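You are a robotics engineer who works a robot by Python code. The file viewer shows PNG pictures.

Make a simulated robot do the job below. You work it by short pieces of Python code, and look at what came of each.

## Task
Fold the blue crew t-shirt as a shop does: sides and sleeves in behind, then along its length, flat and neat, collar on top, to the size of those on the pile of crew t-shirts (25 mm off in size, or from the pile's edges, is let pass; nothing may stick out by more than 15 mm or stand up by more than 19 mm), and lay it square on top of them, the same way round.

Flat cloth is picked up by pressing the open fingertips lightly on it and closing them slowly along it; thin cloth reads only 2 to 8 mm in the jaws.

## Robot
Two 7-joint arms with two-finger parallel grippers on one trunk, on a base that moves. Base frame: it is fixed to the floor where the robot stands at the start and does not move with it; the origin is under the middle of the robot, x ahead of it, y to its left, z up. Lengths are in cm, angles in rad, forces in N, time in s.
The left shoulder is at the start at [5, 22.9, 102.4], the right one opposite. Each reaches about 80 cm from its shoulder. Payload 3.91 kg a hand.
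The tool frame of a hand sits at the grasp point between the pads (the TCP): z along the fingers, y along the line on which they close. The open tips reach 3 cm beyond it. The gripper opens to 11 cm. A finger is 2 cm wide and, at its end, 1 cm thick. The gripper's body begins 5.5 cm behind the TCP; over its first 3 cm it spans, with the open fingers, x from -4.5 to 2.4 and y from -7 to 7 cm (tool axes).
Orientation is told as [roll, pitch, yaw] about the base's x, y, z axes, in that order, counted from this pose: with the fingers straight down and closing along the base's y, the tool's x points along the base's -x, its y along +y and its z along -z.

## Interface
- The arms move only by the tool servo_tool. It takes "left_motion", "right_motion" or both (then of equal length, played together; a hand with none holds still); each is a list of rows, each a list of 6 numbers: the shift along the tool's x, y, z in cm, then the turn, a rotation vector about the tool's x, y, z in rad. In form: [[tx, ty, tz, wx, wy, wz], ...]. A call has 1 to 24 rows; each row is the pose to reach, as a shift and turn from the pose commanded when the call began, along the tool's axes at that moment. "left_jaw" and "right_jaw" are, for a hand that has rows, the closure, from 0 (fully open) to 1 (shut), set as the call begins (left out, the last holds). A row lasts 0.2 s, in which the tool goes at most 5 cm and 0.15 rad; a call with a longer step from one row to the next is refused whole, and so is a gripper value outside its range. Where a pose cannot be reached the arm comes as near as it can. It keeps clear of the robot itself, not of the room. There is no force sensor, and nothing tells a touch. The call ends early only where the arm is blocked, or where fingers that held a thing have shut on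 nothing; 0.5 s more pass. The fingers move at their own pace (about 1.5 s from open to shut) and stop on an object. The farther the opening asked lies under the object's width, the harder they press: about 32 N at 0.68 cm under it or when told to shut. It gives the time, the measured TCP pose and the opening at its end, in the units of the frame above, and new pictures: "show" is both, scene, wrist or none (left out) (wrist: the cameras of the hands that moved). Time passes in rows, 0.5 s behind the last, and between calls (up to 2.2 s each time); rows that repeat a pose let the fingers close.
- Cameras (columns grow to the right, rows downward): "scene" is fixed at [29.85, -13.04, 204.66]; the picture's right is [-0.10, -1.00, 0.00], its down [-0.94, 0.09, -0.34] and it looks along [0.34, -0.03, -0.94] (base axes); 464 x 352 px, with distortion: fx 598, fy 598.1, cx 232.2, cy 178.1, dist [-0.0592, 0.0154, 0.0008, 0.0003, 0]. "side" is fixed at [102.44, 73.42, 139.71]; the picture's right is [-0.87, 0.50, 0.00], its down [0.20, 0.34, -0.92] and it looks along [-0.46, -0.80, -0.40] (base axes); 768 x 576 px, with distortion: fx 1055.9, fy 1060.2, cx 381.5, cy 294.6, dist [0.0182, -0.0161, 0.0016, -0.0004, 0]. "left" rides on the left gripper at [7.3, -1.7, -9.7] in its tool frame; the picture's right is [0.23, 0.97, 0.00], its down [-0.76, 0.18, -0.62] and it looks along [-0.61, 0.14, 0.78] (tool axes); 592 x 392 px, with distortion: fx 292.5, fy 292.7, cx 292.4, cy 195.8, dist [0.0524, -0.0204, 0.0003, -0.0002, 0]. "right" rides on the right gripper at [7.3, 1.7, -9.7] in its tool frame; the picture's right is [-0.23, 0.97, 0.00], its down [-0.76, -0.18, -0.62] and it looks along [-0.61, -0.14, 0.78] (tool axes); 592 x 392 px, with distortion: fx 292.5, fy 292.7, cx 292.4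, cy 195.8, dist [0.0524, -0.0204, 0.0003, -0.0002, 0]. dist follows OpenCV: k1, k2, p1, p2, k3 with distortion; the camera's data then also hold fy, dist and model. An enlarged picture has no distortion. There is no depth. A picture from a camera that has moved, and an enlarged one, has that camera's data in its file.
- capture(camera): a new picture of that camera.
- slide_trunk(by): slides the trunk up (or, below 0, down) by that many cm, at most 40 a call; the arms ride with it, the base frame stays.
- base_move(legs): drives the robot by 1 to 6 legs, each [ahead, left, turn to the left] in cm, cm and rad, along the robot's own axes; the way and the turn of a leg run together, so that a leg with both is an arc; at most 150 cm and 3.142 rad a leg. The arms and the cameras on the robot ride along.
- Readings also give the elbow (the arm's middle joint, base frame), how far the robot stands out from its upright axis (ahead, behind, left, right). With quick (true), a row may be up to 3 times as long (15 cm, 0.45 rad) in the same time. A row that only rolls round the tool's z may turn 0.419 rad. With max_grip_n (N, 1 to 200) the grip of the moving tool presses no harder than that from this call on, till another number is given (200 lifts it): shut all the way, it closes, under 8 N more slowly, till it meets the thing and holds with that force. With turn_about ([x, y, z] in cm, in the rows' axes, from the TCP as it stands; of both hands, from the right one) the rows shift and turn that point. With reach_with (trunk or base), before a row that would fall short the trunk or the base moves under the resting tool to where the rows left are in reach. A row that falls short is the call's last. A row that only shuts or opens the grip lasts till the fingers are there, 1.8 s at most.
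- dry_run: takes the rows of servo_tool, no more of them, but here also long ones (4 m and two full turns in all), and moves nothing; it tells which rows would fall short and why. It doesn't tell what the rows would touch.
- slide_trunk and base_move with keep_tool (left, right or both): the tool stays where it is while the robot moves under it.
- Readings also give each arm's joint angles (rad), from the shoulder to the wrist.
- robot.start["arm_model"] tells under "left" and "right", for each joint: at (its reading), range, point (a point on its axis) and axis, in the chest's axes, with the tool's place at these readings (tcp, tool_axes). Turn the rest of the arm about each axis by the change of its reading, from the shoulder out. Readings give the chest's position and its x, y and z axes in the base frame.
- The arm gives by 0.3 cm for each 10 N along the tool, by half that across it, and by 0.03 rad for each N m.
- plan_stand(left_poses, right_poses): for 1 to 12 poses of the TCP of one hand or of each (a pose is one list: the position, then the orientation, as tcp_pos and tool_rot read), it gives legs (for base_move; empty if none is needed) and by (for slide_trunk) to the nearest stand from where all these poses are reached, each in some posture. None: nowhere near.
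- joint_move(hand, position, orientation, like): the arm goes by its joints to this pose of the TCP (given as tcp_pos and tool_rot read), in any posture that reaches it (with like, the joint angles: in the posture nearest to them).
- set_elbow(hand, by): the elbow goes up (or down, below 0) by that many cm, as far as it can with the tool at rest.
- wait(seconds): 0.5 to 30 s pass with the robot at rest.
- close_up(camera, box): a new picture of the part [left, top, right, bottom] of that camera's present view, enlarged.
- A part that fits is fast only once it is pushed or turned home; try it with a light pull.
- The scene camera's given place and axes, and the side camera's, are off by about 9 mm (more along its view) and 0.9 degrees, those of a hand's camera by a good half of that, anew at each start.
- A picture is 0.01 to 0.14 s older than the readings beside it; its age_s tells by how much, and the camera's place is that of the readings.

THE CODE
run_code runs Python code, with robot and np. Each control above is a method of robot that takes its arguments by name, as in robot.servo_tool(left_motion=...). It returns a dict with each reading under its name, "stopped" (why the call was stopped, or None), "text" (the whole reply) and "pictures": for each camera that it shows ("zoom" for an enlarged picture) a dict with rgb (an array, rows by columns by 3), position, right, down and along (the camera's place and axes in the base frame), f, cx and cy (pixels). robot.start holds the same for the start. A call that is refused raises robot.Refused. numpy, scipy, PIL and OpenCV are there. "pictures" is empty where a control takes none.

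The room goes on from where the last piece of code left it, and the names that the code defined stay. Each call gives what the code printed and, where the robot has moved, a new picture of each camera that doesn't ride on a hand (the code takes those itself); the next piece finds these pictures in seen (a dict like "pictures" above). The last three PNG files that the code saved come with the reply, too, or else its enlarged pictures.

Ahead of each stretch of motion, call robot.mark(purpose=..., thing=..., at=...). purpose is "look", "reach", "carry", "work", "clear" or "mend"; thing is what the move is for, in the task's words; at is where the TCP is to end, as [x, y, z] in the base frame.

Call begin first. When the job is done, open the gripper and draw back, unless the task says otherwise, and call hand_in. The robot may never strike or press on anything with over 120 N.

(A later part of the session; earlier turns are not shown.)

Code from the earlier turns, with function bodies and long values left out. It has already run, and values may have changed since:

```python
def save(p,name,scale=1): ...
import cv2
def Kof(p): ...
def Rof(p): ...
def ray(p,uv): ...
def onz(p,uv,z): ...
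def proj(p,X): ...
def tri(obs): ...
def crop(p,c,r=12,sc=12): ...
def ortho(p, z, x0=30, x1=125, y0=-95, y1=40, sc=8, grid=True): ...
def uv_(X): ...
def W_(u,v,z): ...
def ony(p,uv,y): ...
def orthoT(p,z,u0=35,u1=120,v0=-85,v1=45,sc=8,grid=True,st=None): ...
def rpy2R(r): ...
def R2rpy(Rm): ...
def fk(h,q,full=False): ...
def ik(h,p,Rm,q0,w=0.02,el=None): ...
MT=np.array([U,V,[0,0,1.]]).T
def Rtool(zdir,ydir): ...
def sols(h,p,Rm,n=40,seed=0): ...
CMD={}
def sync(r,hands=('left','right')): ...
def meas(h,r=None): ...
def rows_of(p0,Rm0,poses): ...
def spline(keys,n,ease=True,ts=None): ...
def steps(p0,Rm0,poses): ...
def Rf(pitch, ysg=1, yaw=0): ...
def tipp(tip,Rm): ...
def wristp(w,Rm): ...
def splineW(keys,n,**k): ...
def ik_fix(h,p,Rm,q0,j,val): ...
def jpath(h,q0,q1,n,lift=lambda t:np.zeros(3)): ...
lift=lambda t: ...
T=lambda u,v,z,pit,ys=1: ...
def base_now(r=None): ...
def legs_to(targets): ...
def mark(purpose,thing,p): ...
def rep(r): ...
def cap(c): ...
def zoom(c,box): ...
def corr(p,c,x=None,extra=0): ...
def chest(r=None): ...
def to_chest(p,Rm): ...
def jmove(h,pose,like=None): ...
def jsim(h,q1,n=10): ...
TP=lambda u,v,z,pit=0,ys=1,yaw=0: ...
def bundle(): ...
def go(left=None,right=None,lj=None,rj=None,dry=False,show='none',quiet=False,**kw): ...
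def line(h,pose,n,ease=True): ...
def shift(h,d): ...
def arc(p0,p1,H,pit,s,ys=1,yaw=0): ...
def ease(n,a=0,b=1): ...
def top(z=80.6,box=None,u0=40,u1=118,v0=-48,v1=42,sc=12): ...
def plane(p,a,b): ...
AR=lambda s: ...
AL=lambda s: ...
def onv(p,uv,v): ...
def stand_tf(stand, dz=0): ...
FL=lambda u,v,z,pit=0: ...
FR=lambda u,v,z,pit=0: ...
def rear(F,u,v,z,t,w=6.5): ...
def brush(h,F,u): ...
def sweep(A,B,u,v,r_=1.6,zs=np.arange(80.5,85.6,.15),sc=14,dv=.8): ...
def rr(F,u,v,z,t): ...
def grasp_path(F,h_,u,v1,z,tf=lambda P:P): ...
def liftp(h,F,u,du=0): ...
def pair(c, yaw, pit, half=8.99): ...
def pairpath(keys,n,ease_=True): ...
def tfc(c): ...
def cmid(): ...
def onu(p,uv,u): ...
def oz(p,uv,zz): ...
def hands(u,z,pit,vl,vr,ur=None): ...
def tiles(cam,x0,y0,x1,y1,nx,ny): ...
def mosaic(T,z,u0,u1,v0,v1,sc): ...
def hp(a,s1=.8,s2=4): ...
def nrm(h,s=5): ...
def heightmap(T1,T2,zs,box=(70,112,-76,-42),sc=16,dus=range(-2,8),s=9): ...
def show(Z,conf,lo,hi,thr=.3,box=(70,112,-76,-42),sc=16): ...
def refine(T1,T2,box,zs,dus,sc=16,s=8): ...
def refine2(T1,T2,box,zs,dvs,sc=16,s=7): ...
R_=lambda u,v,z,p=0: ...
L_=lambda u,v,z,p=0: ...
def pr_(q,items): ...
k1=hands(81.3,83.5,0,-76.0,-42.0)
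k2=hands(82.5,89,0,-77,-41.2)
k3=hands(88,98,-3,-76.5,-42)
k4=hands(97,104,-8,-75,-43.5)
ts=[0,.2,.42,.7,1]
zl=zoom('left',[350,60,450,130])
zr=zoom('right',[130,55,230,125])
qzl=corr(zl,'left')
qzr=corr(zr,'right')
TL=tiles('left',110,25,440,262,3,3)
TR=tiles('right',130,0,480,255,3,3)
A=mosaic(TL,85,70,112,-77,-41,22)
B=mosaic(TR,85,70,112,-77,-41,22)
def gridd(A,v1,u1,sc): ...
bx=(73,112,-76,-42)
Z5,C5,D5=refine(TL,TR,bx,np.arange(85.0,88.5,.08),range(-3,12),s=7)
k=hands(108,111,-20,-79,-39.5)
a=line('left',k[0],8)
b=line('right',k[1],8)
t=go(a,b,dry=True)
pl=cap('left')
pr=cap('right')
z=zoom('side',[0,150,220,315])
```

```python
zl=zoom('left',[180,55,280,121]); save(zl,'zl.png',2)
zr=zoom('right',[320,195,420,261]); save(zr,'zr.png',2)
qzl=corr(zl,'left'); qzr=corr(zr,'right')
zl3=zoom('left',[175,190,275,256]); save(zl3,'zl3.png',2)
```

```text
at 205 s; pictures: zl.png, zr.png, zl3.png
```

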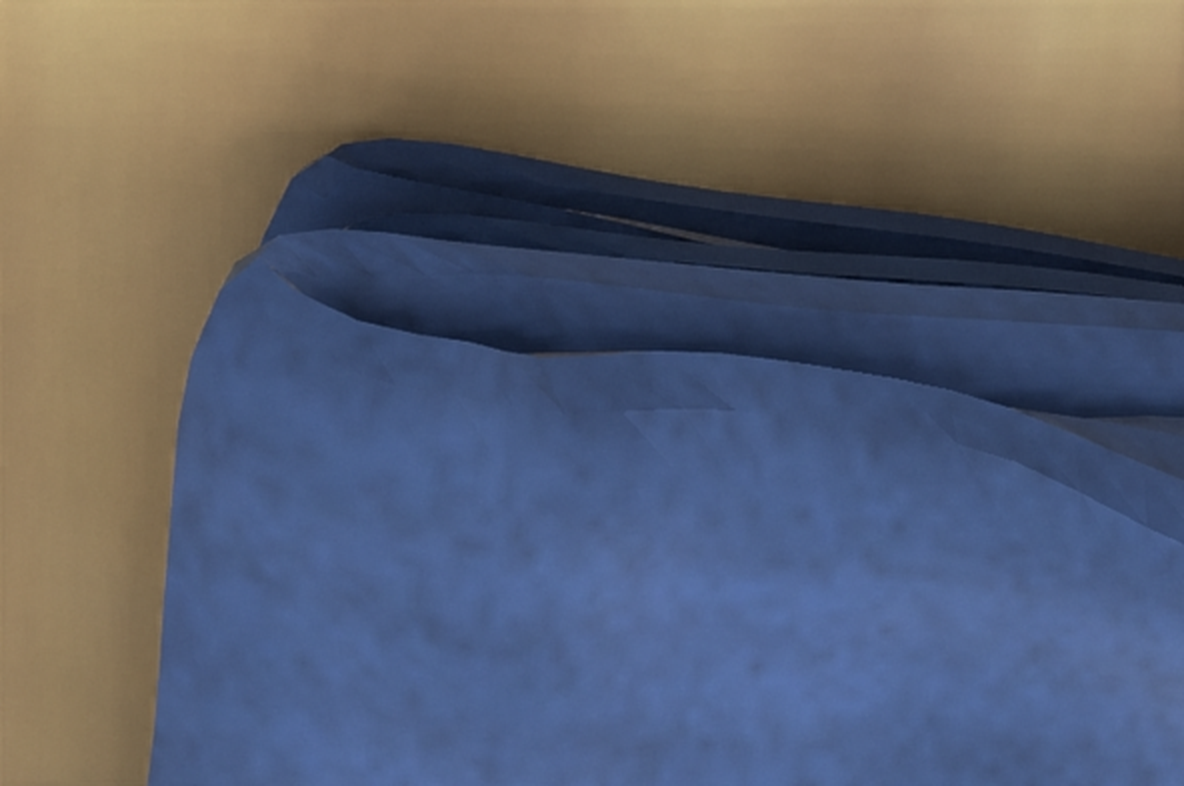

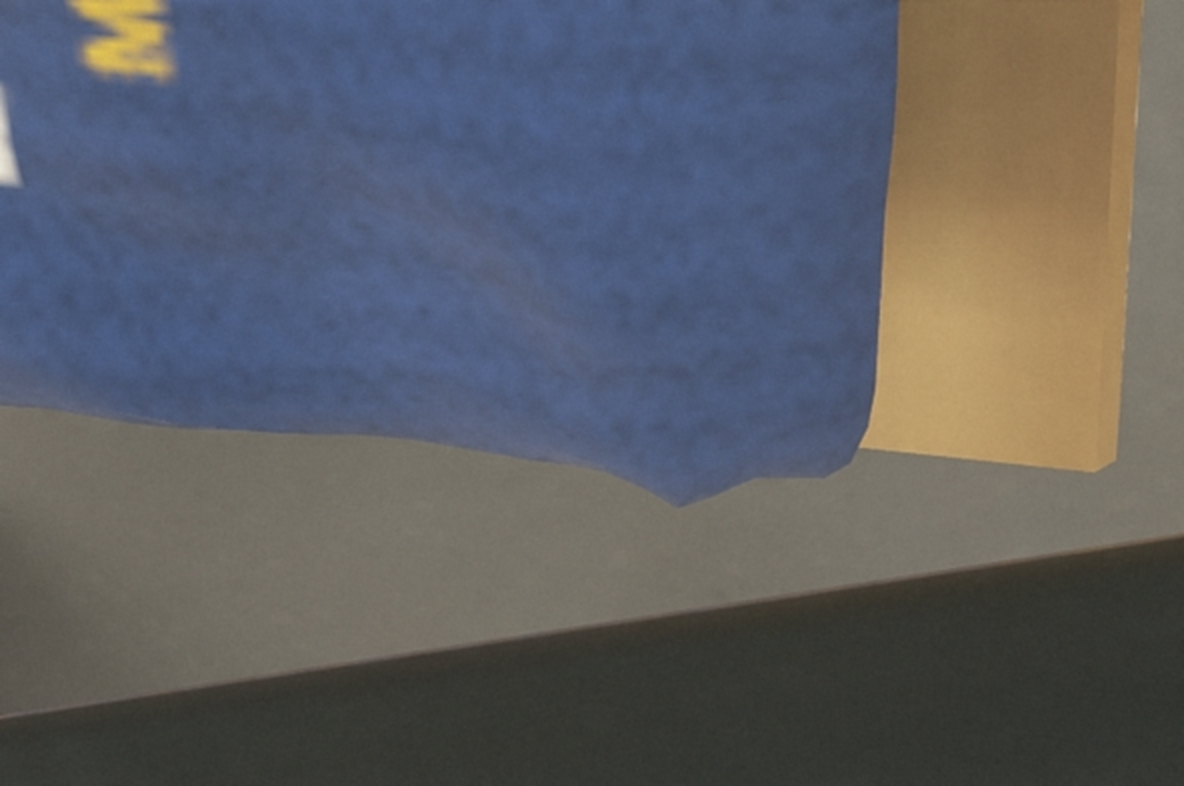

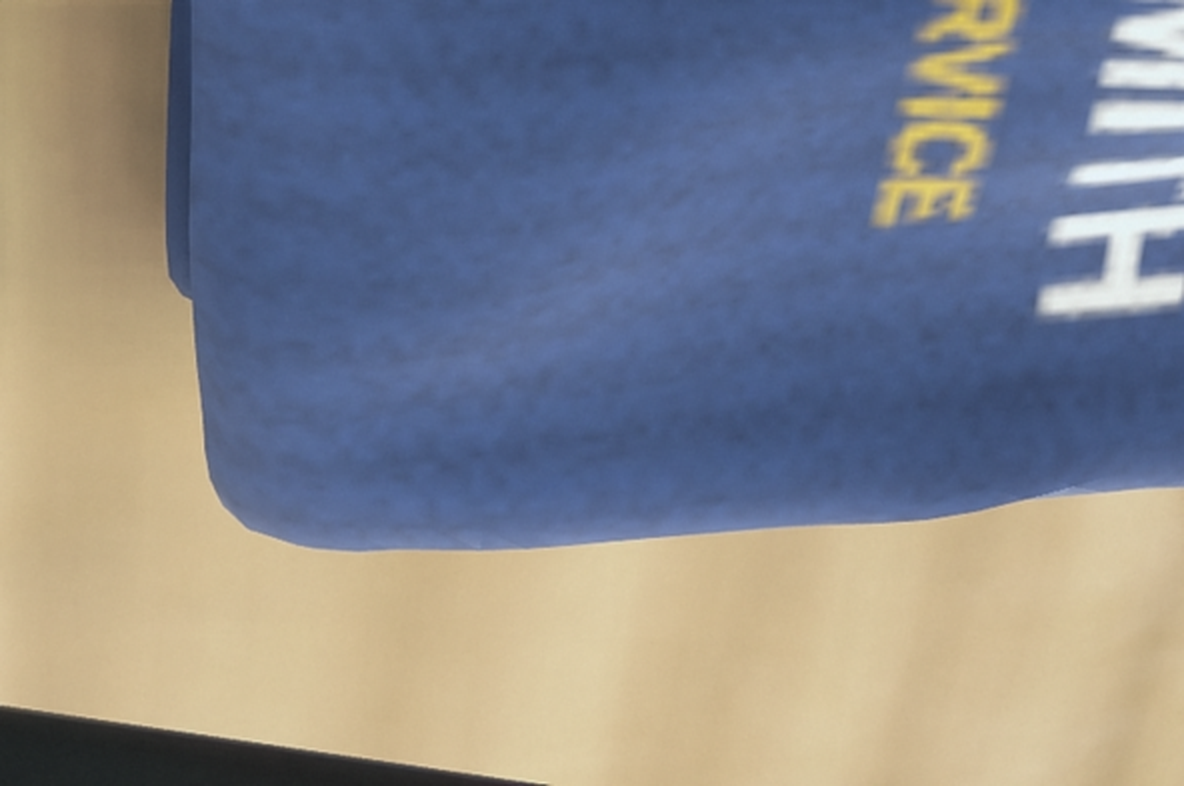

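```python
for l in((520,352),(500,349),(440,338),(358,320)):
    X,e=tri([(qzl,np.array(l)/2),(qzr,np.array((680,506))/2)]); print(l,np.round(MT.T@X,2),e)
pr_(qzr,[('peak',(680,506),(86.5,87,87.5,88))])
pr_(qzl,[('edge a',(520,352),(86.5,87,87.5,88)),('edge b',(440,338),(86.5,87,87.5,88)),('edge c',(358,320),(86.5,87,87.5,88))])
```

```text
(520, 352) [106.83 -73.16  87.15] [0.19, 0.19]
(500, 349) [106.92 -73.16  87.13] [0.09, 0.09]
(440, 338) [107.21 -73.16  87.07] [0.2, 0.2]
(358, 320) [107.59 -73.2   86.99] [0.59, 0.59]
peak [[106.89, -73.87, 86.5], [106.99, -73.29, 87.0], [107.09, -72.71, 87.5], [107.19, -72.13, 88.0]]
edge a [[106.5, -72.9, 86.5], [106.6, -73.09, 87.0], [106.71, -73.28, 87.5], [106.81, -73.47, 88.0]]
edge b [[107.3, -72.97, 86.5], [107.4, -73.15, 87.0], [107.49, -73.34, 87.5], [107.58, -73.52, 88.0]]
edge c [[108.11, -73.06, 86.5], [108.2, -73.25, 87.0], [108.28, -73.43, 87.5], [108.36, -73.62, 88.0]]
at 205 s; pictures: none, as the robot has not moved
```

Request:
hand_in()

```text
Handed in.
```

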